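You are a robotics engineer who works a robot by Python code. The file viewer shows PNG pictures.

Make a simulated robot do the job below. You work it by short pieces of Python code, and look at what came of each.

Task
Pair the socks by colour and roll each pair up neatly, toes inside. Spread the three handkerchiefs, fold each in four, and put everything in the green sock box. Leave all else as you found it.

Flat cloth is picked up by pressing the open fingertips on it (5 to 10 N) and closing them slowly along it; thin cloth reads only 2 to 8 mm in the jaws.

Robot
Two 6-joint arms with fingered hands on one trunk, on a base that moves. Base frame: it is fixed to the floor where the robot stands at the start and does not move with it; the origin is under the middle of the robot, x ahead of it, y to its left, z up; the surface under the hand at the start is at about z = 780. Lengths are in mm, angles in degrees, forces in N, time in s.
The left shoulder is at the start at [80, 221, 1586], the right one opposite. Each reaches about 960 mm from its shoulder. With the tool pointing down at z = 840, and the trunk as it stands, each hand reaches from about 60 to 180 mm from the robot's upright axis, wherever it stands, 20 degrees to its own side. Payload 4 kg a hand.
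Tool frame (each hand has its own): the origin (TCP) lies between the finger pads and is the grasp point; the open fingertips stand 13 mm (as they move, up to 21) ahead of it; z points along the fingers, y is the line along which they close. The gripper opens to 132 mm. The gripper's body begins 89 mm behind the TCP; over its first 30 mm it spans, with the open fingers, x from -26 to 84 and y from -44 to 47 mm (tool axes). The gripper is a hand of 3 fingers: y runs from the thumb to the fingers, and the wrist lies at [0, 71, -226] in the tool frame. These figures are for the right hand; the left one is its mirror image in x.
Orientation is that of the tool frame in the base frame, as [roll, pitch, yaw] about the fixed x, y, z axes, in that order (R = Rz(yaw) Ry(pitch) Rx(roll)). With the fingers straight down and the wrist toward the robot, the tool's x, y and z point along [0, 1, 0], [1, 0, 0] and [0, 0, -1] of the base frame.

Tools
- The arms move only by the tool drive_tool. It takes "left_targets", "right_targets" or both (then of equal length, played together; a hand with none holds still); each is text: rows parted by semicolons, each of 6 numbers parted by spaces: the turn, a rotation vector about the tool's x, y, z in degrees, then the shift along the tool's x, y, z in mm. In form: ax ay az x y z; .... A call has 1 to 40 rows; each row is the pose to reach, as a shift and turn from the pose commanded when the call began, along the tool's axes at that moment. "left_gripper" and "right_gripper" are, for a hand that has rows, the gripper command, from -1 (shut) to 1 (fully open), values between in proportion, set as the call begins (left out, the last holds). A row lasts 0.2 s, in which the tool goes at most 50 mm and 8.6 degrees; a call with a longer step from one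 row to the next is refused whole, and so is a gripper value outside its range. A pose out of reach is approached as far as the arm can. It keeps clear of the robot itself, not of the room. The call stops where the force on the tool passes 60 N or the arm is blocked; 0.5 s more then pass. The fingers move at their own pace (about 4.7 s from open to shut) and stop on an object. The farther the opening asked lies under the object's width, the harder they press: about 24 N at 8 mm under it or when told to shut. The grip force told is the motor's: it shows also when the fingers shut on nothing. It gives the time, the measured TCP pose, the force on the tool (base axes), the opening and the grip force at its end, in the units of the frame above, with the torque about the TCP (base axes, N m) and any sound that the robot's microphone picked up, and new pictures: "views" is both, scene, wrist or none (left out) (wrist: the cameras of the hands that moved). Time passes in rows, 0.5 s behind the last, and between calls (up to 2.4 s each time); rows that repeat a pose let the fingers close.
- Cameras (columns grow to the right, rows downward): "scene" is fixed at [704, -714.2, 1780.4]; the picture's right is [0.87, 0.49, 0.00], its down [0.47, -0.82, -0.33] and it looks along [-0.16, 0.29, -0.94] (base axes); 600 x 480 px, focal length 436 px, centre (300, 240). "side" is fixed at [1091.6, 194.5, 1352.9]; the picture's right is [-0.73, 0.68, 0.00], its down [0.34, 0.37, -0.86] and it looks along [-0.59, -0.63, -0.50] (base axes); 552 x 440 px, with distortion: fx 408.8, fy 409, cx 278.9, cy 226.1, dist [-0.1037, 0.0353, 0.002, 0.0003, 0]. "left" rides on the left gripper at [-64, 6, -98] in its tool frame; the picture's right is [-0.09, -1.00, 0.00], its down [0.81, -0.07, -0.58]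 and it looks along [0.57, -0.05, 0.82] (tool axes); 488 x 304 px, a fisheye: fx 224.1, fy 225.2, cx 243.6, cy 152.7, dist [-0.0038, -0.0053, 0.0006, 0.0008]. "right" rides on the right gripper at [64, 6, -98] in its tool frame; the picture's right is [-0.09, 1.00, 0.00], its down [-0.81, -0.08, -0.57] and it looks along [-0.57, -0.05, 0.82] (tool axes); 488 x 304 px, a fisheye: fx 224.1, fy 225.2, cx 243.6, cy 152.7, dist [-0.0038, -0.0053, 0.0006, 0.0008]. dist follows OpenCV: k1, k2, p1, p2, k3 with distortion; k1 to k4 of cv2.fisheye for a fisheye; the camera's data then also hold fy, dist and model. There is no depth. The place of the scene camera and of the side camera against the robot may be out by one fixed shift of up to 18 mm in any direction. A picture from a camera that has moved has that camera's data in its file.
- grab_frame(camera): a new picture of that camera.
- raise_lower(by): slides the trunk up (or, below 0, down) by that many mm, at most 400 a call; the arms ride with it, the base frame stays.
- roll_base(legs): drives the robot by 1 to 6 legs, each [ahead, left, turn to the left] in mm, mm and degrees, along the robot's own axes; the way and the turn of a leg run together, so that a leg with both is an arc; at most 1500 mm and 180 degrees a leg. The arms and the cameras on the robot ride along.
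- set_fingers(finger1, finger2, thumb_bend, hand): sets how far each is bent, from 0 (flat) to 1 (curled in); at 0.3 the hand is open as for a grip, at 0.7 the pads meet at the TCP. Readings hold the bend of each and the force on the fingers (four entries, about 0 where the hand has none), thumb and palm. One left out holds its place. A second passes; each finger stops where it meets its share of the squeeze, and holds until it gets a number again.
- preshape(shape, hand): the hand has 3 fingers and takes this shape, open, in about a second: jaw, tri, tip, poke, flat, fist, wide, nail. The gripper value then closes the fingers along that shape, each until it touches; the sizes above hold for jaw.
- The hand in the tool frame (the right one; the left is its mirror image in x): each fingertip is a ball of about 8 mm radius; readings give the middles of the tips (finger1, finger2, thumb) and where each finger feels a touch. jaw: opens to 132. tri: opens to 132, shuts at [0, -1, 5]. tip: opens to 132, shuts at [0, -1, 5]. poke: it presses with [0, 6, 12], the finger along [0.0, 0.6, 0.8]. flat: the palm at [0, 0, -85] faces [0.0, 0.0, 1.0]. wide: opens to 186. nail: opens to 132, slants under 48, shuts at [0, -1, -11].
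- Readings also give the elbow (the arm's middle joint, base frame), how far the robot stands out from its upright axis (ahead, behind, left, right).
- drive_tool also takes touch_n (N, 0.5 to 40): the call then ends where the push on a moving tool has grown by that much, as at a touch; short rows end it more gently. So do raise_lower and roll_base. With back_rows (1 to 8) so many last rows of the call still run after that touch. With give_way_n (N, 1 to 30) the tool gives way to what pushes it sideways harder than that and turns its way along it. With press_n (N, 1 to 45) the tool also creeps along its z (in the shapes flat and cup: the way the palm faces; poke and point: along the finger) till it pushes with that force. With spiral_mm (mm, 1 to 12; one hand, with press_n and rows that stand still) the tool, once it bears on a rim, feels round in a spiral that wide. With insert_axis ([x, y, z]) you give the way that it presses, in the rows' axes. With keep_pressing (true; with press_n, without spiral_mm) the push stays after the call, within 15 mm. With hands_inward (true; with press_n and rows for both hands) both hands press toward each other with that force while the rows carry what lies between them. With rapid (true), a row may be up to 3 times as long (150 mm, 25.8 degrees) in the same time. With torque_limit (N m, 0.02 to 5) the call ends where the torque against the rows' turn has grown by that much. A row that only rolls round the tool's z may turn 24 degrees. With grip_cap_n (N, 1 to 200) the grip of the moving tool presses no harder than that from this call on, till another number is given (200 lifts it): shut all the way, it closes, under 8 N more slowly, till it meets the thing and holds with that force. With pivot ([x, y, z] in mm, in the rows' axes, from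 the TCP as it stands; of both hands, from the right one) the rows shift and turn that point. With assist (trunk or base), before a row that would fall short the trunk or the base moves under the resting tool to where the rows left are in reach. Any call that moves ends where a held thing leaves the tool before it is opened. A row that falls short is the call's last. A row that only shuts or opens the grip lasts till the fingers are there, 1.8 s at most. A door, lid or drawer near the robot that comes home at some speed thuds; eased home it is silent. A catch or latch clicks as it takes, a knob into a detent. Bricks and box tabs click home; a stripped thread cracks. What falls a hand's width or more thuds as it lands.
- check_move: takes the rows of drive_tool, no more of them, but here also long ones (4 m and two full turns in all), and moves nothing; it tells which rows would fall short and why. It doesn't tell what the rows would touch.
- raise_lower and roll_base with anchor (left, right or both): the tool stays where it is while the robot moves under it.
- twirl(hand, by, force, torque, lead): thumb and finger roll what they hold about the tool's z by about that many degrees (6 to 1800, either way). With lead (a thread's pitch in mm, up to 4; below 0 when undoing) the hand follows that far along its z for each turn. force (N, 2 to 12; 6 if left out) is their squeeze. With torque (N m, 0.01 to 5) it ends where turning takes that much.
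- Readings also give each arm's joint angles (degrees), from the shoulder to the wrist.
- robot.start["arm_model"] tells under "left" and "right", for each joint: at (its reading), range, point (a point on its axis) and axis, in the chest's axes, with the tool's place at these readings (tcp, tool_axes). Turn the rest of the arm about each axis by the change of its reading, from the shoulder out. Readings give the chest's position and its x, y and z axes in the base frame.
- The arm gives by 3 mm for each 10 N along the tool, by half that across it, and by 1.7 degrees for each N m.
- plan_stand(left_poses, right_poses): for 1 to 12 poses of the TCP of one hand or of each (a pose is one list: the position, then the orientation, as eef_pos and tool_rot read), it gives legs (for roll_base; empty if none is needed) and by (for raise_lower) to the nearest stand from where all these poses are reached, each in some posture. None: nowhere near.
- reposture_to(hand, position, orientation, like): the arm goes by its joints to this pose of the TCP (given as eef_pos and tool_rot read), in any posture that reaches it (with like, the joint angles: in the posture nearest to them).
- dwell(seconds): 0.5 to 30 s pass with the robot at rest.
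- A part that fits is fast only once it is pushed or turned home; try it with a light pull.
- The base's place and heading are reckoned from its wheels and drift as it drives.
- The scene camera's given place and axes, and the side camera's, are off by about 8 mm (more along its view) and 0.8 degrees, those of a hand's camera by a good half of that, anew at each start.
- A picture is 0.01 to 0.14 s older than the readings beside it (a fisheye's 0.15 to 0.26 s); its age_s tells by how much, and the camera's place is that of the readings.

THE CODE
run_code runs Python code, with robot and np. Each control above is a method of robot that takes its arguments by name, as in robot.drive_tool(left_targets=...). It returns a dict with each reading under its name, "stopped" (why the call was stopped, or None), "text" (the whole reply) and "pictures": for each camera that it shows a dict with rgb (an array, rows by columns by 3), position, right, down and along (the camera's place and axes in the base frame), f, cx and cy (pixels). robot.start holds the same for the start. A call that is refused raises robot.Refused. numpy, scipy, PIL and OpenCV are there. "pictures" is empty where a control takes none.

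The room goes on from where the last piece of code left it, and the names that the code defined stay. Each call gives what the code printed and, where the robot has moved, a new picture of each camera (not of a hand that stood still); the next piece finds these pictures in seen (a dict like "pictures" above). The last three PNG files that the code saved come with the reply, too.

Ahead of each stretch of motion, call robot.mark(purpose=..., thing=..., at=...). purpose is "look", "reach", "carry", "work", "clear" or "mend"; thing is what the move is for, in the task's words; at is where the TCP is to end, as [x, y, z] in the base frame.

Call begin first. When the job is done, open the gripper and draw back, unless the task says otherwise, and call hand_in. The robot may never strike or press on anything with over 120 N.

Request:
begin()

```text
The code runs in /workdir/runs/start0.
clock: 0.0
left_eef_pos: [333.8, -66.8, 879.3]
left_tool_rot: [-180.0, 0.0, 90.0]
left_ft_force: [0.0, 0.0, 0.0]
left_wrist_torque: [0.0, 0.0, 0.0]
left_opening: 132.0
left_finger_force: 0.0
left_shape: jaw
left_bend: [0.3, 0.3, 0.3]
left_finger forces: [0.1, 0.0, 0.0, 0.1, 0.0, 0.0]
left_fingertips: [[-11.3, 73.6, 5.6], [11.3, 74.3, 5.1], [-0.8, -74.6, 4.2]]
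left_joint angles: [-41.6, 11.0, 0.0, 65.2, 26.4, -106.4, 42.2]
left_elbow: [161.0, 149.0, 1225.0]
right_eef_pos: [387.8, -452.6, 908.5]
right_tool_rot: [-179.9, -0.1, 90.0]
right_ft_force: [0.0, 0.0, 0.0]
right_wrist_torque: [0.0, 0.0, 0.0]
right_opening: 132.0
right_finger_force: 0.0
right_shape: jaw
right_bend: [0.3, 0.3, 0.3]
right_finger forces: [0.0, 0.0, 0.1, 0.0, 0.1, 0.0]
right_fingertips: [[12.3, 73.5, 5.2], [-11.6, 74.2, 5.4], [-0.3, -74.2, 4.0]]
right_joint angles: [31.5, 11.1, 0.0, 70.1, -21.7, -115.2, -34.8]
right_elbow: [173.0, -278.0, 1225.0]
trunk travel left (down, up): [-838.0, 2.0]
robot x, y, heading: [2.6, 0.1, 0.3]
stands out: [520.0, 290.0, 320.0, 510.0]
chest position: [3.0, -1.9, 1585.6]
chest axes: [[1.0, 0.0, -0.0019], [0.0, 1.0, 0.0012], [0.0019, -0.0012, 1.0]]
at 0 s; pictures: scene, right, left, side
```

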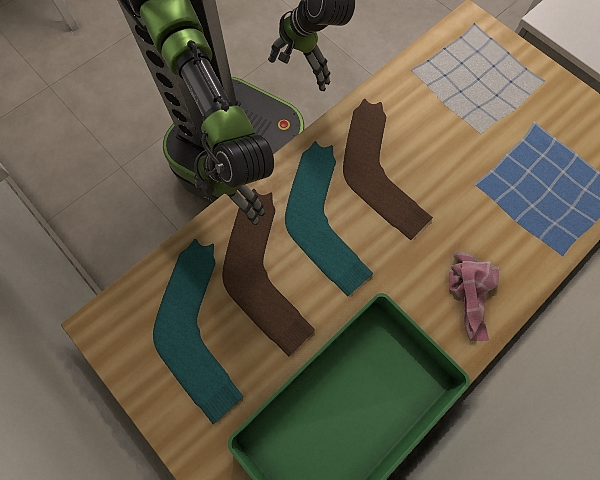

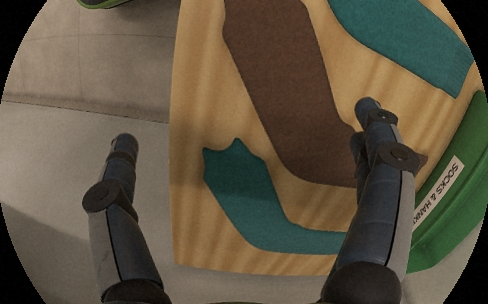

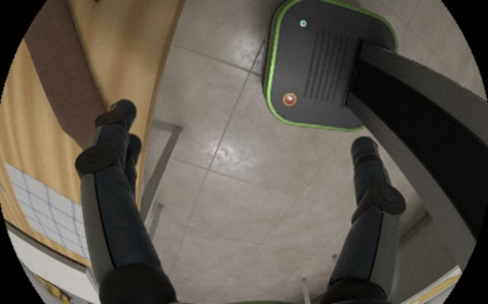

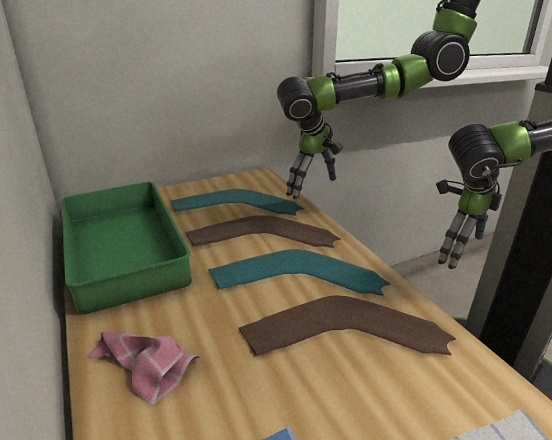

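```python
import numpy as np, cv2, json
from PIL import Image
print(robot.start.keys())
for k,v in robot.start.items():
    if k not in('pictures','text'): print(k, v)
for k,p in robot.start['pictures'].items():
    print(k,{a:(b if a!='rgb' else b.shape) for a,b in p.items()})
def save(p,name,s=2,crop=None):
    im=p['rgb'] if isinstance(p,dict) else p
    if crop: im=im[crop[1]:crop[3],crop[0]:crop[2]]
    Image.fromarray(cv2.resize(im,None,fx=s,fy=s,interpolation=cv2.INTER_CUBIC)).save(name)
P=robot.start['pictures']
save(P['scene'],'scene.png',2.5); save(P['side'],'side.png',2.5)
```

```text
dict_keys(['stopped', 'text', 'clock', 'left_eef_pos', 'left_tool_rot', 'left_ft_force', 'left_wrist_torque', 'left_opening', 'left_finger_force', 'left_shape', 'left_bend', 'left_finger forces', 'left_fingertips', 'left_joint angles', 'left_elbow', 'right_eef_pos', 'right_tool_rot', 'right_ft_force', 'right_wrist_torque', 'right_opening', 'right_finger_force', 'right_shape', 'right_bend', 'right_finger forces', 'right_fingertips', 'right_joint angles', 'right_elbow', 'trunk travel left (down, up)', 'robot x, y, heading', 'stands out', 'chest position', 'chest axes', 'pictures', 'arm_model'])
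stopped None
clock 0.0
left_eef_pos [333.8, -66.8, 879.3]
left_tool_rot [-180.0, 0.0, 90.0]
left_ft_force [0.0, 0.0, 0.0]
left_wrist_torque [0.0, 0.0, 0.0]
left_opening 132.0
left_finger_force 0.0
left_shape jaw
left_bend [0.3, 0.3, 0.3]
left_finger forces [0.1, 0.0, 0.0, 0.1, 0.0, 0.0]
left_fingertips [[-11.3, 73.6, 5.6], [11.3, 74.3, 5.1], [-0.8, -74.6, 4.2]]
left_joint angles [-41.6, 11.0, 0.0, 65.2, 26.4, -106.4, 42.2]
left_elbow [161.0, 149.0, 1225.0]
right_eef_pos [387.8, -452.6, 908.5]
right_tool_rot [-179.9, -0.1, 90.0]
right_ft_force [0.0, 0.0, 0.0]
right_wrist_torque [0.0, 0.0, 0.0]
right_opening 132.0
right_finger_force 0.0
right_shape jaw
right_bend [0.3, 0.3, 0.3]
right_finger forces [0.0, 0.0, 0.1, 0.0, 0.1, 0.0]
right_fingertips [[12.3, 73.5, 5.2], [-11.6, 74.2, 5.4], [-0.3, -74.2, 4.0]]
right_joint angles [31.5, 11.1, 0.0, 70.1, -21.7, -115.2, -34.8]
right_elbow [173.0, -278.0, 1225.0]
trunk travel left (down, up) [-838.0, 2.0]
robot x, y, heading [2.6, 0.1, 0.3]
stands out [520.0, 290.0, 320.0, 510.0]
chest position [3.0, -1.9, 1585.6]
chest axes [[1.0, 0.0, -0.0019], [0.0, 1.0, 0.0012], [0.0019, -0.0012, 1.0]]
arm_model {'left': {'at': [-41.62, 10.95, 0.0, 65.16, 26.37, -106.38, 42.18], 'range': [[-107.0, 107.0], [-66.0, 124.0], [0.0, 0.0], [2.0, 147.0], [-164.0, 164.0], [-115.0, 115.0], [-172.0, 172.0]], 'point': [[76.8, 222.9, 103.6], [77.0, 222.7, 0.0], [93.2, 208.4, -110.4], [158.8, 150.2, -360.7], [231.5, 85.6, -423.6], [400.4, -64.4, -478.9], [355.6, -64.4, -532.6]], 'axis': [[-0.0019, 0.0012, 1.0], [-0.6642, -0.7476, -0.0004], [0.0, 0.0, 0.0], [-0.6642, -0.7476, -0.0004], [-0.7262, 0.6451, 0.2378], [-0.5162, -0.74, 0.4311], [0.6404, 0.0008, 0.7681]], 'slides': [False, False, False, False, False, False, False], 'tcp': [330.4, -64.7, -704.7], 'tool_axes':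 [[0.0007, 1.0, -0.0016], [1.0, -0.0007, 0.0031], [0.0031, -0.0016, -1.0]]}, 'right': {'at': [31.51, 11.12, 0.0, 70.13, -21.74, -115.16, -34.83], 'range': [[-107.0, 107.0], [-66.0, 124.0], [0.0, 0.0], [2.0, 147.0], [-164.0, 164.0], [-115.0, 115.0], [-172.0, 172.0]], 'point': [[76.8, -218.8, 104.2], [77.0, -218.9, 0.5], [95.7, -230.4, -109.8], [171.1, -276.6, -359.8], [258.5, -330.2, -413.8], [454.5, -450.4, -448.6], [409.6, -450.4, -502.3]], 'axis': [[0.0019, -0.0012, -1.0], [-0.5227, -0.8525, 0.0], [0.0, 0.0, 0.0], [-0.5227, -0.8525, 0.0], [0.8429, -0.5168, -0.1498], [-0.4382, -0.8209, 0.3663], [-0.641, -0.0002, -0.7675]], 'slides': [False, False, False, False, False, False, False], 'tcp': [384.3, -450.5, -674.4], 'tool_axes': [[-0.0002, 1.0, -0.0001], [1.0, 0.0002, 0.0023], [0.0023, -0.0001, -1.0]]}}
scene {'position': array([ 704. , -714.2, 1780.4]), 'right': array([0.87 , 0.493, 0.   ]), 'down': array([ 0.4654, -0.8213, -0.3298]), 'along': array([-0.1626,  0.2869, -0.944 ]), 'f': 435.5, 'cx': 300.0, 'cy': 240.0, 'age_s': 0.064, 'rgb': (480, 600, 3)}
right {'position': array([ 393.9, -390.9, 1006.4]), 'right': array([ 9.957e-01, -9.230e-02, -9.000e-04]), 'down': array([-0.0751, -0.8162,  0.5729]), 'along': array([-0.0536, -0.5704, -0.8196]), 'f': 224.1, 'cx': 243.6, 'cy': 152.7, 'fy': 225.2, 'dist': array([-0.0038, -0.0053,  0.0006,  0.0008]), 'model': 'fisheye', 'age_s': 0.205, 'rgb': (304, 488, 3)}
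left {'position': array([ 339.9, -130. ,  977.6]), 'right': array([-0.9958, -0.0924, -0.    ]), 'down': array([-0.0756,  0.8139,  0.5761]), 'along': array([-0.0531,  0.5737, -0.8174]), 'f': 224.1, 'cx': 243.6, 'cy': 152.7, 'fy': 225.2, 'dist': array([-0.0038, -0.0053,  0.0006,  0.0008]), 'model': 'fisheye', 'age_s': 0.175, 'rgb': (304, 488, 3)}
side {'position': array([1091.6,  194.5, 1352.9]), 'right': array([-0.734 ,  0.6791,  0.    ]), 'down': array([ 0.3425,  0.3702, -0.8635]), 'along': array([-0.5864, -0.6338, -0.5044]), 'f': 408.8, 'cx': 278.9, 'cy': 226.1, 'fy': 409.0, 'dist': array([-0.1037,  0.0353,  0.002 ,  0.0003,  0.    ]), 'model': 'radial', 'age_s': 0.052, 'rgb': (440, 552, 3)}
at 0 s; pictures: scene.png, side.png
```

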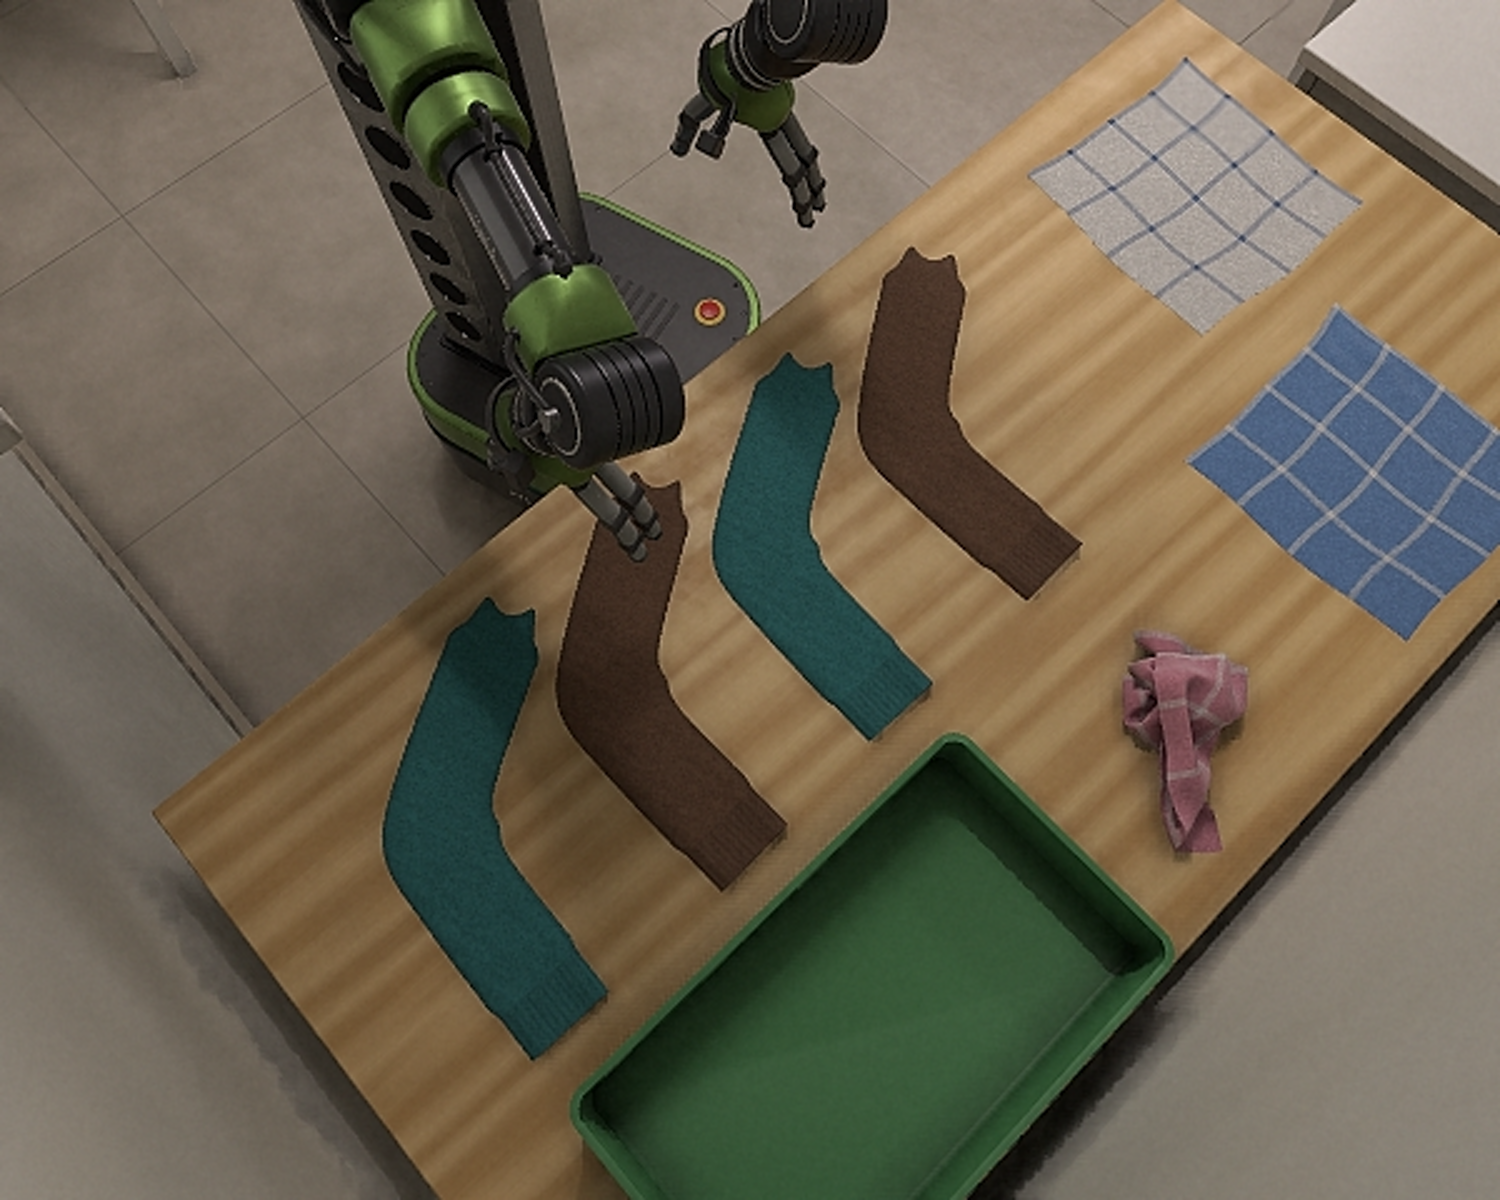

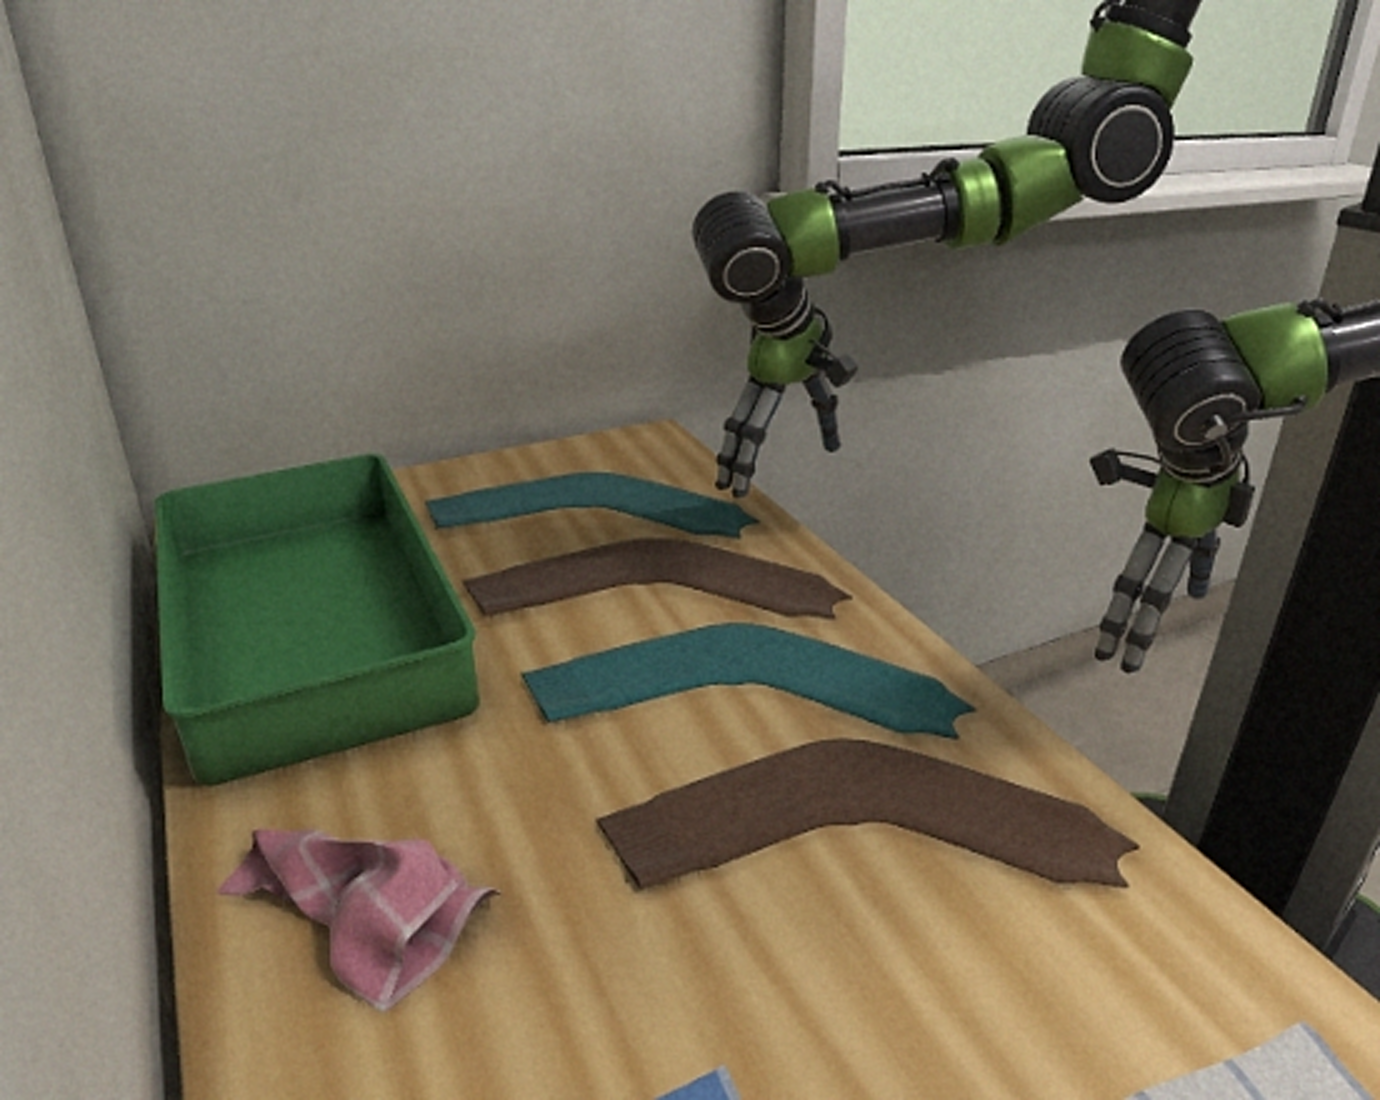

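```python
from scipy.spatial.transform import Rotation as Rot
def project(p,X):
    X=np.asarray(X,float); sh=X.shape[:-1]; X=X.reshape(-1,3)-np.asarray(p['position'])
    x=X@np.asarray(p['right']); y=X@np.asarray(p['down']); z=X@np.asarray(p['along'])
    m=p.get('model'); fx=p['f']; fy=p.get('fy',fx)
    if m=='fisheye':
        r=np.hypot(x,y); th=np.arctan2(r,z); k=p['dist']
        td=th*(1+k[0]*th**2+k[1]*th**4+k[2]*th**6+k[3]*th**8)
        s=td/np.maximum(r,1e-9); u=x*s; v=y*s
    else:
        z=np.where(z>1,z,np.nan)
        u=x/z; v=y/z
        if m=='radial':
            k1,k2,p1,p2,k3=p['dist']; r2=u*u+v*v; s=1+k1*r2+k2*r2**2+k3*r2**3
            u,v=u*s+2*p1*u*v+p2*(r2+2*u*u), v*s+p1*(r2+2*v*v)+2*p2*u*v
    return np.stack([fx*u+p['cx'],fy*v+p['cy']],-1).reshape(sh+(2,))
def ray(p,uv):
    m=p.get('model'); fx=p['f']; fy=p.get('fy',fx)
    K=np.array([[fx,0,p['cx']],[0,fy,p['cy']],[0,0,1.]])
    u=(uv[0]-p['cx'])/fx; v=(uv[1]-p['cy'])/fy
    if m=='fisheye':
        td=np.hypot(u,v); th=td; k=p['dist']
        for _ in range(20): th=td/(1+k[0]*th**2+k[1]*th**4+k[2]*th**6+k[3]*th**8)
        d=np.array([np.sin(th)*u/max(td,1e-9),np.sin(th)*v/max(td,1e-9),np.cos(th)])
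    elif m=='radial':
        q=cv2.undistortPoints(np.array([[uv]],float),K,np.asarray(p['dist']))[0,0]; d=np.array([q[0],q[1],1])
    else: d=np.array([u,v,1])
    w=d[0]*np.asarray(p['right'])+d[1]*np.asarray(p['down'])+d[2]*np.asarray(p['along'])
    return w/np.linalg.norm(w)
def bp(p,uv,z=780):
    w=ray(p,uv); o=np.asarray(p['position']); return o+w*(z-o[2])/w[2]
def tri(ps,uvs):
    A=np.zeros((3,3)); b=np.zeros(3)
    for p,uv in zip(ps,uvs):
        w=ray(p,uv); M=np.eye(3)-np.outer(w,w); A+=M; b+=M@np.asarray(p['position'])
    X=np.linalg.solve(A,b)
    return X,[np.linalg.norm(np.cross(X-p['position'],ray(p,uv))) for p,uv in zip(ps,uvs)]
def ortho(p,xr=(300,1200),yr=(-1000,700),z=780,s=1.0,grid=50,name=None,pts=None):
    # up = +x, left = +y
    xs=np.arange(xr[1],xr[0],-1/s); ys=np.arange(yr[1],yr[0],-1/s)
    Y,X=np.meshgrid(ys,xs); uv=project(p,np.stack([X,Y,np.full_like(X,z)],-1))
    uv=np.nan_to_num(uv,nan=-10)
    im=cv2.remap(p['rgb'],uv[...,0].astype('f4'),uv[...,1].astype('f4'),cv2.INTER_CUBIC)
    if grid:
        ov=im.copy()
        for x in range(int(np.ceil(xr[0]/grid))*grid,xr[1],grid):
            r=int(round((xr[1]-x)*s)); cv2.line(ov,(0,r),(im.shape[1],r),(255,255,255),1)
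        for y in range(int(np.ceil(yr[0]/grid))*grid,yr[1],grid):
            c=int(round((yr[1]-y)*s)); cv2.line(ov,(c,0),(c,im.shape[0]),(255,255,255),1)
        im=cv2.addWeighted(im,.78,ov,.22,0)
        for x in range(int(np.ceil(xr[0]/grid))*grid,xr[1],grid):
            r=int(round((xr[1]-x)*s)); cv2.putText(im,str(x),(2,r-2),0,.4,(255,255,0),1)
        for y in range(int(np.ceil(yr[0]/grid))*grid,yr[1],grid):
            c=int(round((yr[1]-y)*s)); cv2.putText(im,str(y),(c-14,12),0,.4,(255,255,0),1)
    if pts is not None:
        for q in pts: cv2.circle(im,(int(round((yr[1]-q[1])*s)),int(round((xr[1]-q[0])*s))),3,(255,0,0),-1)
    if name: Image.fromarray(im).save(name)
    return im
ortho(P['scene'],name='o1.png'); ortho(P['side'],name='o2.png'); ortho(P['right'],xr=(300,900),yr=(-900,0),s=1.5,name='o3.png')
for a,b in [((1080,546),(640,889)),((1030,599),(598,822)),((910,248),(1139,848)),((952,256),(1128,886)),((931,684),(549,722)),((873,740),(523,674)),((787,353),(976,708)),((607,996),(436,527)),((533,1058),(427,500)),((488,598),(759,519)),((153,815),(676,421))]:
    print(tri([P['scene'],P['side']],[np.array(a)/2.5-.3,np.array(b)/2.5-.3]))
```

```text
(array([ 782.9404495 , -204.55869397,  793.86853105]), [np.float64(3.563899039023876), np.float64(3.5638990390239353)])
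(array([ 763.27477661, -278.14975754,  792.7340387 ]), [np.float64(3.8095377027641644), np.float64(3.8095377027643083)])
(array([484.08073915,  23.09686419, 793.98525161]), [np.float64(0.7757156108471776), np.float64(0.7757156108472827)])
(array([527.84634293,  35.5807124 , 795.90309465]), [np.float64(1.6556602035277448), np.float64(1.6556602035278116)])
(array([ 718.99645644, -401.4422483 ,  792.91644063]), [np.float64(2.6475652442867013), np.float64(2.6475652442870983)])
(array([ 695.92584322, -475.21072077,  792.64069589]), [np.float64(3.0005378739644044), np.float64(3.000537873964289)])
(array([ 432.2567529 , -158.33363624,  795.44731803]), [np.float64(0.27624329864588076), np.float64(0.2762432986458527)])
(array([ 603.43918703, -785.22323357,  792.34053687]), [np.float64(0.2555085998122515), np.float64(0.25550859981269464)])
(array([ 574.95575921, -857.22090744,  791.57279525]), [np.float64(0.12687975867874304), np.float64(0.12687975867872525)])
(array([ 315.00373793, -537.47796449,  795.57101613]), [np.float64(1.353160273348766), np.float64(1.353160273348818)])
(array([ 160.4978675 , -858.70923083,  779.75552738]), [np.float64(0.6880800561900354), np.float64(0.6880800561901897)])
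at 0 s; pictures: o1.png, o2.png, o3.png
```

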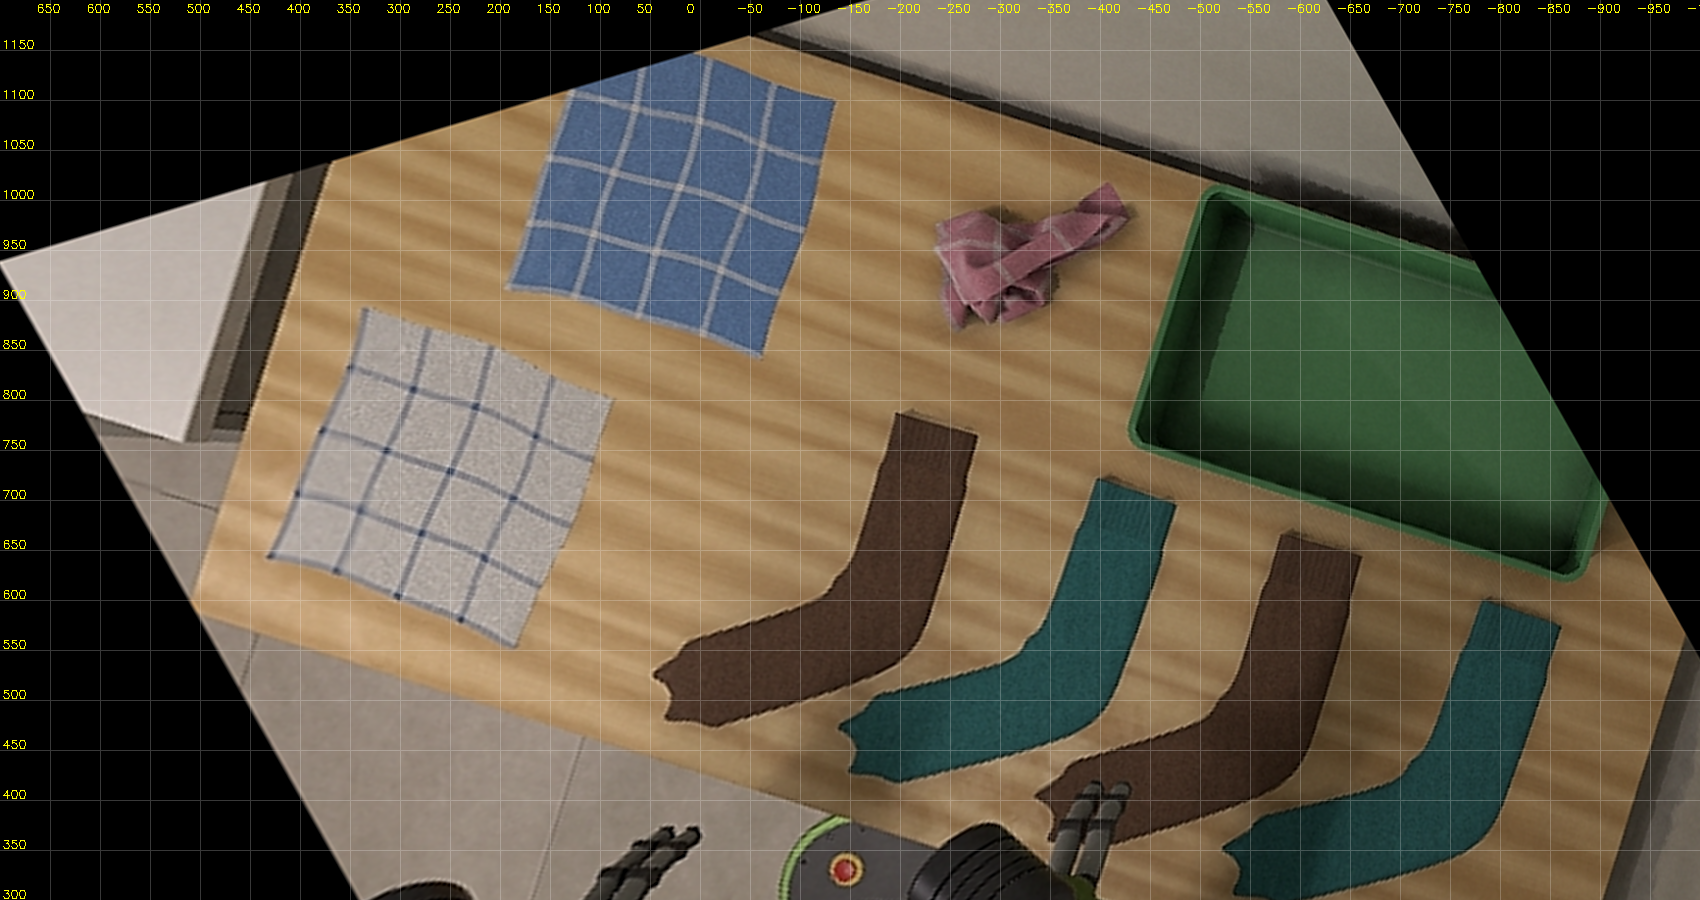

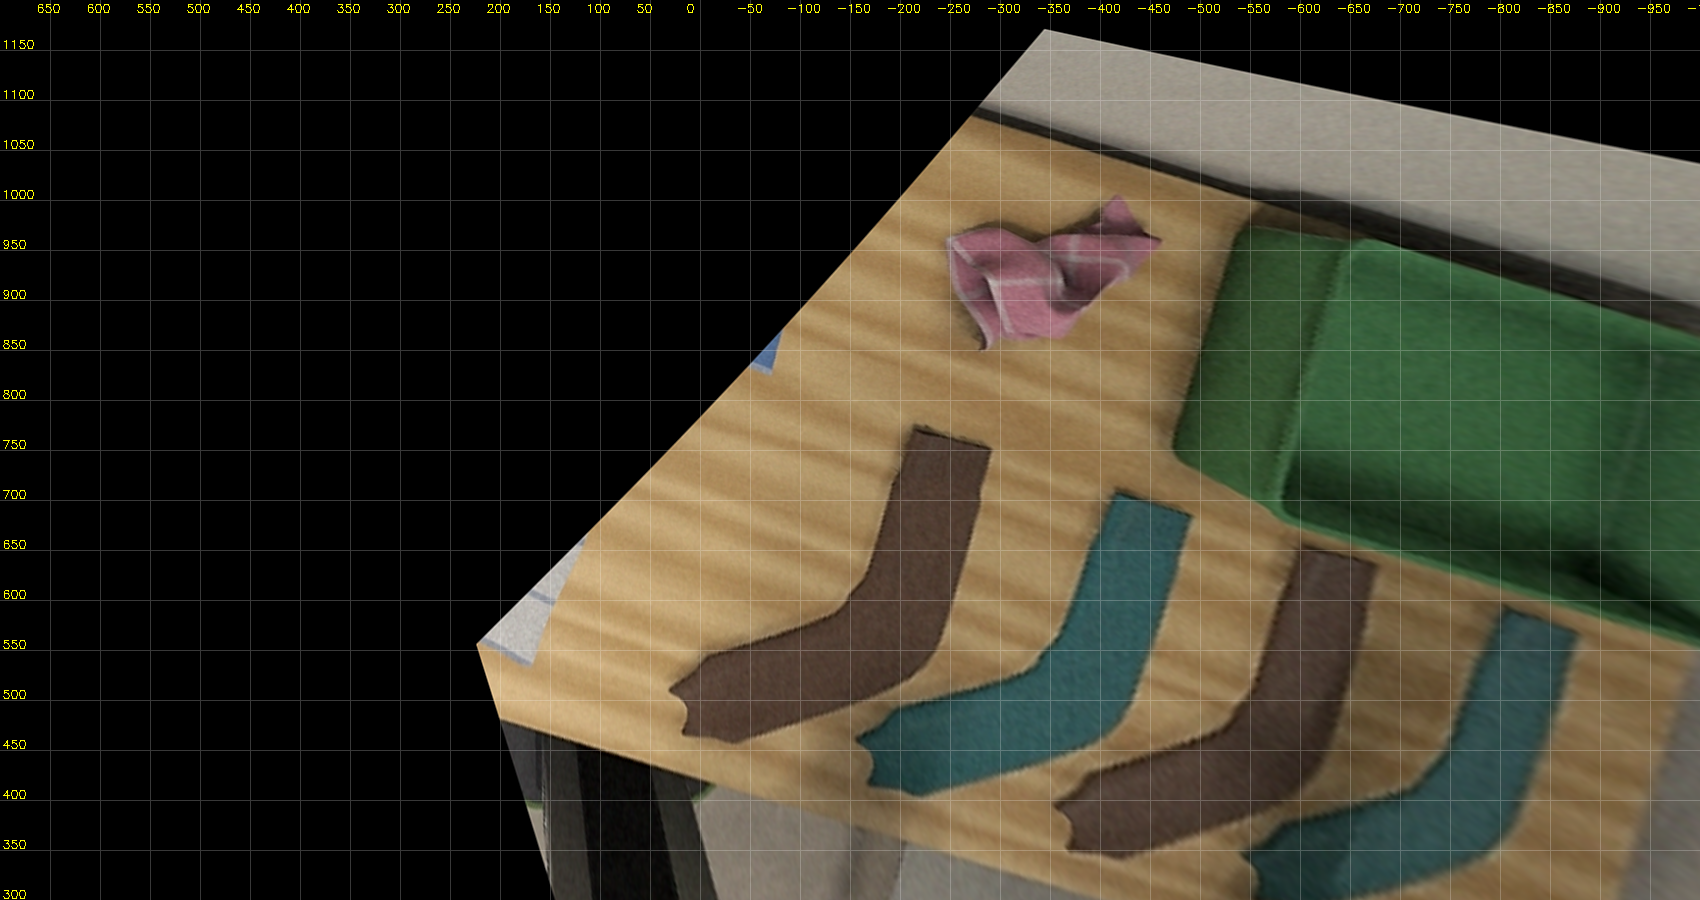

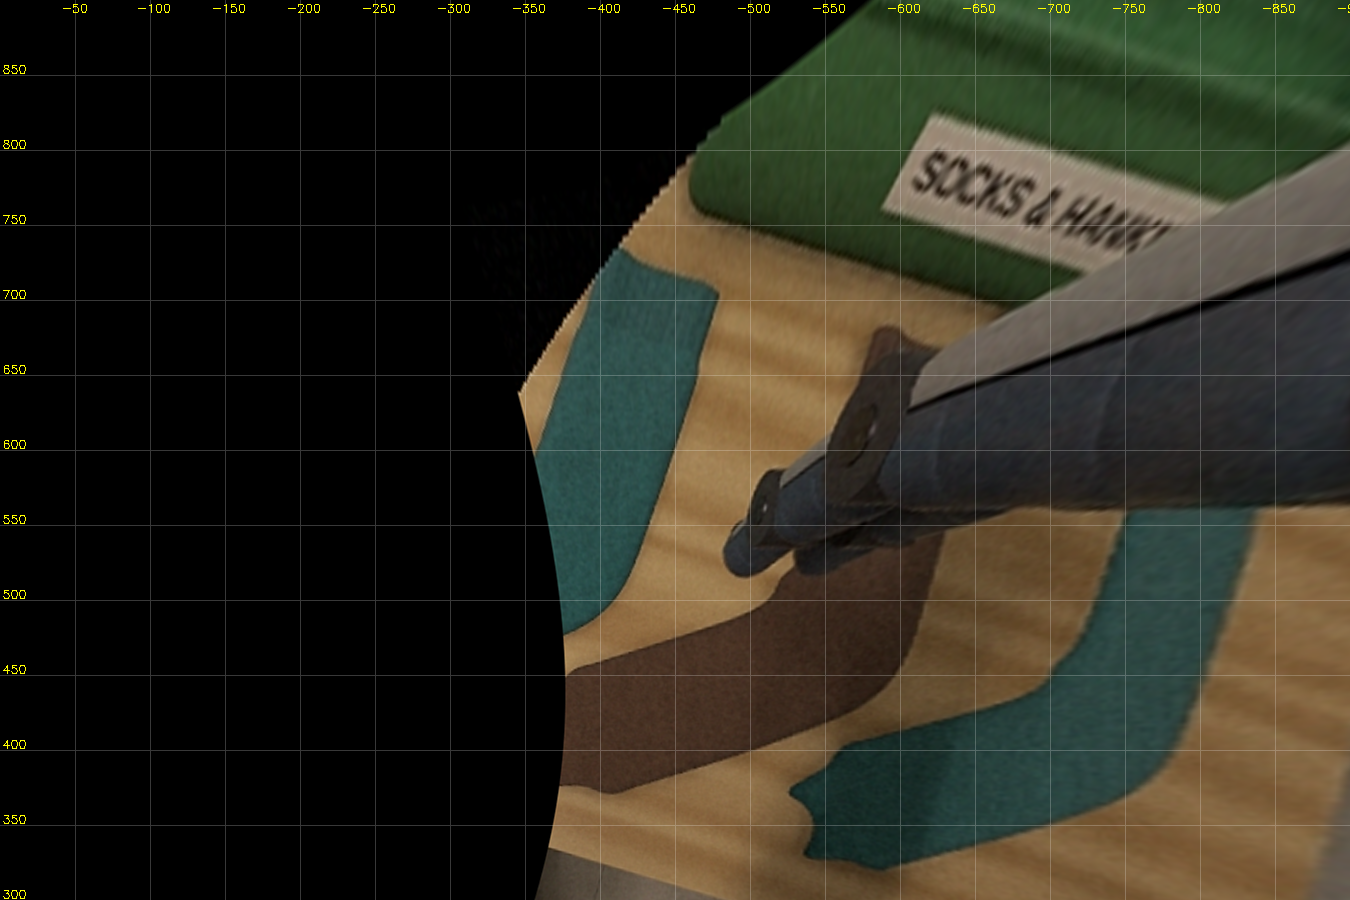

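```python
import time
S=dict(robot.start)
def pose(h,s=None):
    s=s or S
    return np.array(s[h+'_eef_pos'],float), Rot.from_euler('xyz',s[h+'_tool_rot'],degrees=True).as_matrix()
def tips(h,s=None):
    s=s or S; p,R=pose(h,s); return p+np.array(s[h+'_fingertips'])@R.T
def zoom(p,c,half=30,s=8,pts=None):
    x0,y0=int(c[0])-half,int(c[1])-half
    M=np.array([[s,0,-(x0)*s],[0,s,-(y0)*s]],float)
    im=cv2.warpAffine(p['rgb'],M,(2*half*s,2*half*s),flags=cv2.INTER_CUBIC)
    for k in range(x0,x0+2*half):
        if k%10==0: cv2.line(im,((k-x0)*s,0),((k-x0)*s,8),(255,255,0),1); cv2.putText(im,str(k),((k-x0)*s-12,20),0,.4,(255,255,0),1)
    for k in range(y0,y0+2*half):
        if k%10==0: cv2.line(im,(0,(k-y0)*s),(8,(k-y0)*s),(255,255,0),1); cv2.putText(im,str(k),(10,(k-y0)*s+4),0,.4,(255,255,0),1)
    if pts is not None:
        for q in pts:
            if np.all(np.isfinite(q)): cv2.circle(im,(int(round((q[0]-x0)*s)),int(round((q[1]-y0)*s))),3,(255,0,0),-1)
    return im
ims=[]
for cam in('scene','side'):
    row=[]
    for h in('left','right'):
        uv=project(P[cam],tips(h)); print(cam,h,uv.round(1).tolist())
        row.append(zoom(P[cam],uv.mean(0),half=40,s=8,pts=uv))
    ims.append(np.hstack(row))
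Image.fromarray(np.vstack(ims)).save('z.png')
for h in('left','right'):
    print(h,project(P[h],tips(h)).round(1).tolist())
Image.fromarray(np.vstack([np.hstack([zoom(P[h],q,half=30,s=8,pts=project(P[h],tips(h))) for q in project(P[h],tips(h))[[0,2]]]) for h in('left','right')])).save('z2.png')
```

```text
scene left [[322.3, 95.1], [326.8, 88.6], [273.3, 67.9]]
scene right [[265.0, 217.6], [259.5, 226.7], [204.9, 191.5]]
side left [[435.4, 265.0], [445.5, 269.8], [472.3, 239.9]]
side right [[291.8, 200.5], [284.9, 197.5], [327.9, 181.7]]
left [[116.3, 112.3], [121.9, 146.0], [364.9, 149.2]]
right [[372.2, 109.7], [365.7, 145.2], [122.3, 149.9]]
at 0 s; pictures: z.png, z2.png
```

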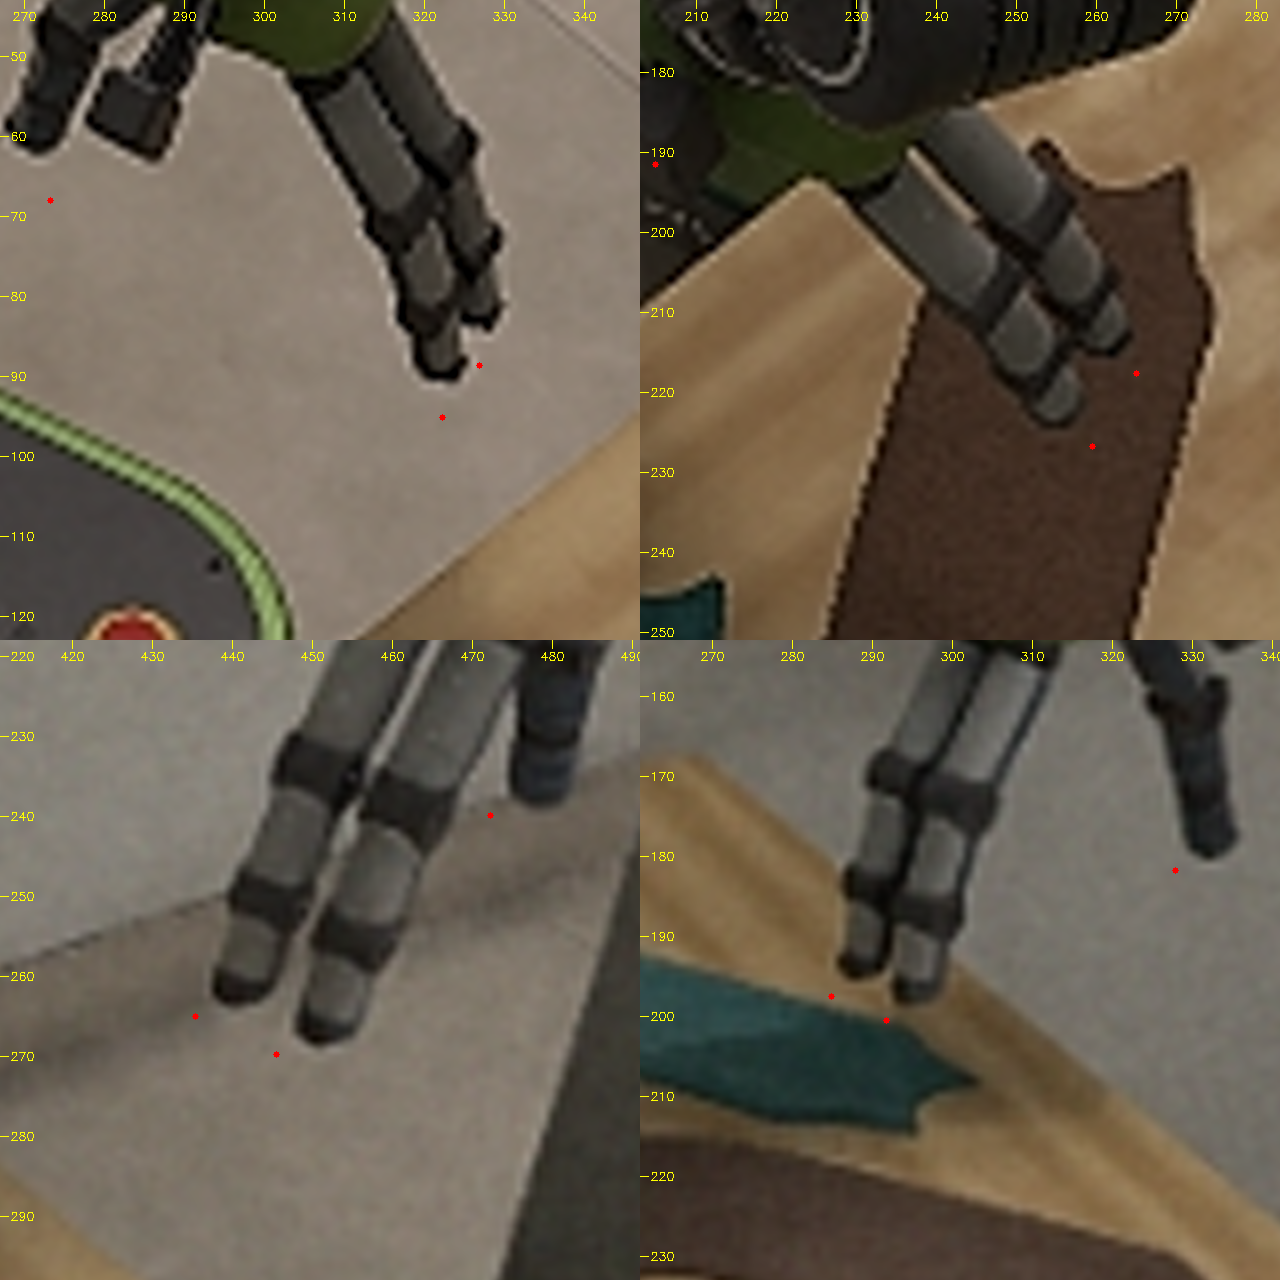

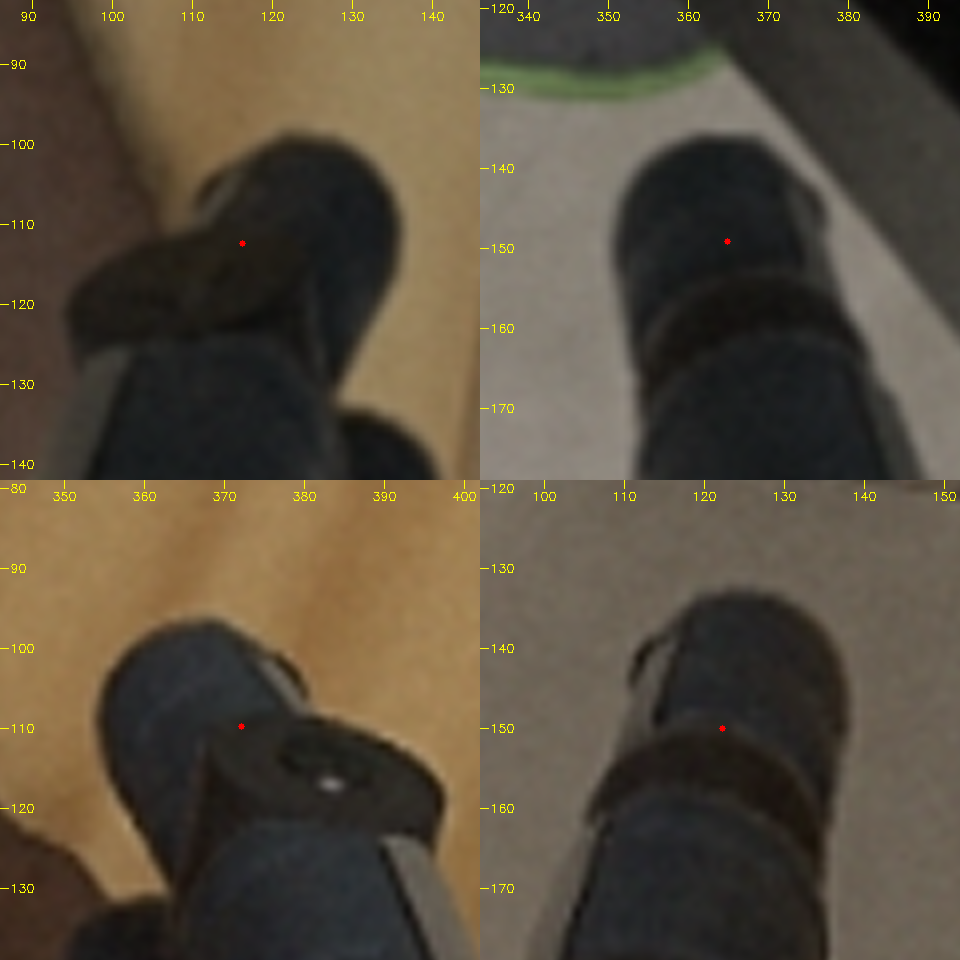

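```python
from scipy.optimize import least_squares
def adj(p,c):
    q=dict(p); R=Rot.from_rotvec(np.radians(c[:3])).as_matrix()
    for k in('right','down','along'): q[k]=R@np.asarray(p[k])
    q['position']=np.asarray(p['position'])+c[3:6]; return q
TL,TR=tips('left'),tips('right')
known=[('scene',TL[0],(321.8,87.5)),('scene',TL[1],(326.5,81.2)),('scene',TL[2],(271.3,59.2)),('scene',TR[0],(260.8,212.0)),('scene',TR[1],(254.8,221.0)),
('side',TL[0],(441.3,259.8)),('side',TL[1],(451.8,264.8)),('side',TL[2],(478.5,235.2)),('side',TR[0],(295.7,195.4)),('side',TR[1],(288.8,192.5)),('side',TR[2],(332.3,177.3))]
prs=[((1080,546),(640,889)),((1030,599),(598,822)),((910,248),(1139,848)),((952,256),(1128,886)),((931,684),(549,722)),((873,740),(523,674)),((787,353),(976,708)),((830,363),(955,736)),((607,996),(436,527)),((533,1058),(427,500)),((488,598),(759,519)),((533,610),(740,536)),((786,830),(485,616)),((724,889),(465,580)),((1409,640),(727,1068)),((1203,333),(1302,1024))]
prs=[(np.array(a)/2.5-.3,np.array(b)/2.5-.3) for a,b in prs]
def res(x):
    c={'scene':adj(P['scene'],x[:6]),'side':adj(P['side'],x[6:12])}; r=[]
    for cam,X,uv in known: r+=list((project(c[cam],X)-uv)/.6)
    for i,(a,b) in enumerate(prs):
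        z=x[15]+(0 if i>=14 else 4)
        r+=list((project(c['side'],bp(c['scene'],a,z))-b)/1.0)
    r+=list(x[0:3]/.5)+list(x[6:9]/.5)+list((x[3:6]-x[12:15])/5)+list((x[9:12]-x[12:15])/5)+list(x[12:15]/9)+[(x[15]-781)/4]
    return np.array(r)
o=least_squares(res,np.r_[np.zeros(15),781]); print(o.x.round(2)); print((res(o.x)).round(1))
CAL={'scene':o.x[:6],'side':o.x[6:12]}
def cam(n,src=None):
    p=src[n] if src is not None else robot.grab_frame(camera=n)
    if 'rgb' not in p: p=p['pictures'][n]
    return adj(p,CAL[n]) if n in CAL else p
sc=cam('scene',P)
A=bp(sc,np.array((153,815))/2.5-.3); B=bp(sc,np.array((1168,-2))/2.5-.3); print(A,B,np.degrees(np.arctan2(*(B-A)[1::-1]))-90)
ortho(sc,xr=(300,900),yr=(-900,0),s=1.5,name='o1.png')
```

```text
[   8.39    3.36    2.71   38.65  -49.97 -213.02    2.78   11.3   -10.85
  186.71 -165.91 -131.38   97.62  -93.51 -149.18  784.14]
[ 11.5  -0.4  12.5   0.1   7.7  -0.9 -10.9  -9.6 -13.2  -8.4   5.8  -2.
   5.3  -3.6 -24.1  10.6   1.6   0.5  -0.5   0.4 -16.6  11.4  52.2 -24.7
  41.5 -19.2  15.6 -17.7  22.7 -21.2  26.4 -10.6  18.2  -6.8   5.1  -3.6
  12.2  -6.5  -4.6   4.1  -9.9   6.  -15.4  11.5 -12.1   9.1   8.4  -3.
   3.2   0.2 -52.6  30.  -49.2  16.5  16.8   6.7   5.4   5.6  22.6 -21.7
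 -11.8   8.7 -12.8  17.8 -14.5   3.6  10.8 -10.4 -16.6   0.8]
[ 261.73428519 -785.04003828  780.        ] [518.70892014 558.44454552 780.        ] -10.828441808968407
at 0 s; pictures: o1.png
```

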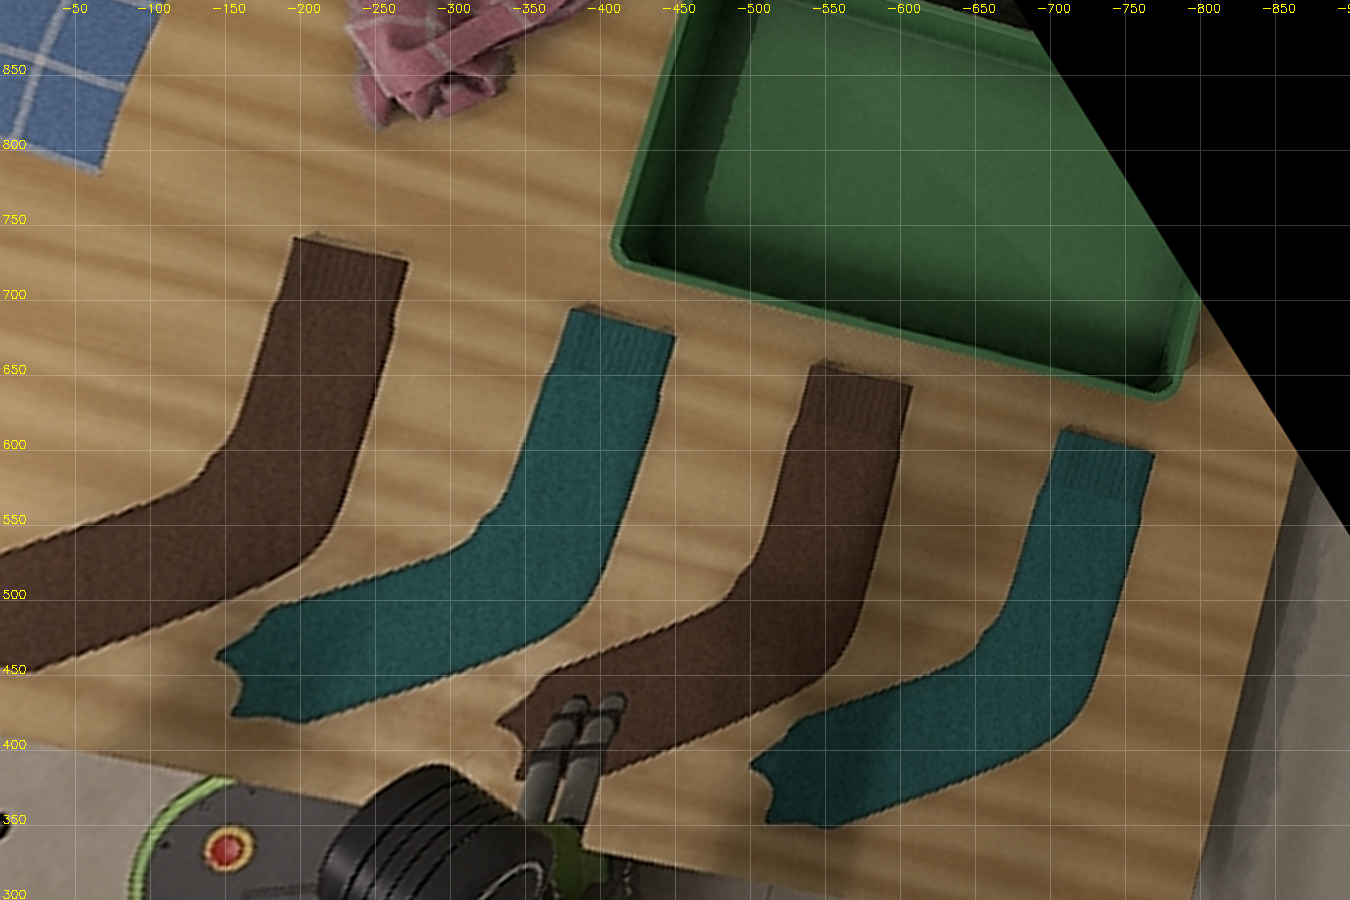

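```python
prs[14]=(np.array((1188,462))/2.5-.3,prs[14][1]); prs[15]=(np.array((1030,176))/2.5-.3,prs[15][1])
o=least_squares(res,np.r_[np.zeros(15),781],loss='soft_l1'); print(o.x.round(2)); print((res(o.x)).round(1))
CAL={'scene':o.x[:6],'side':o.x[6:12]}
sc=cam('scene',P)
A=bp(sc,np.array((153,815))/2.5-.3); B=bp(sc,np.array((1168,-2))/2.5-.3); print(A,B,np.degrees(np.arctan2(*(B-A)[1::-1]))-90)
ortho(sc,xr=(300,900),yr=(-900,0),s=1.5,z=783,name='o1.png');ortho(P['right'],xr=(300,900),yr=(-900,0),s=1.5,z=783,name='o3.png');pass
```

```text
[ 2.0000e-01 -1.4000e-01  6.9000e-01  7.2100e+00  3.1200e+00 -3.0910e+01
  2.0000e-01  1.0000e-01 -9.0000e-02  9.7200e+00 -9.5100e+00 -1.2370e+01
  7.4800e+00 -1.9800e+00 -1.5080e+01  7.7941e+02]
[-0.1  0.5  0.  -0.1  1.   0.4 -0.2 -0.1  0.2  0.4  0.7  0.1  0.2 -0.4
 -0.9 -0.   0.9  0.2  0.7  0.  -0.4 -0.4  0.4 -0.4 -0.3 -0.4 -1.5 -2.3
 -1.5 -1.4  0.2  0.1 -0.4  0.3 -0.3 -0.2  1.2 -0.1  0.7  0.4  0.   0.3
  0.3  0.7  0.2  0.1 -0.7 -0.3 -0.3  0.4 -2.7  1.1  0.6  1.9  0.4 -0.3
  1.4  0.4  0.2 -0.2 -0.1  1.  -3.2  0.4 -1.5  0.5  0.8 -0.2 -1.7 -0.4]
[ 189.06191072 -853.56619999  780.        ] [588.19489928 480.26191452 780.        ] -16.65921807195386
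at 0 s; pictures: o1.png, o3.png
```

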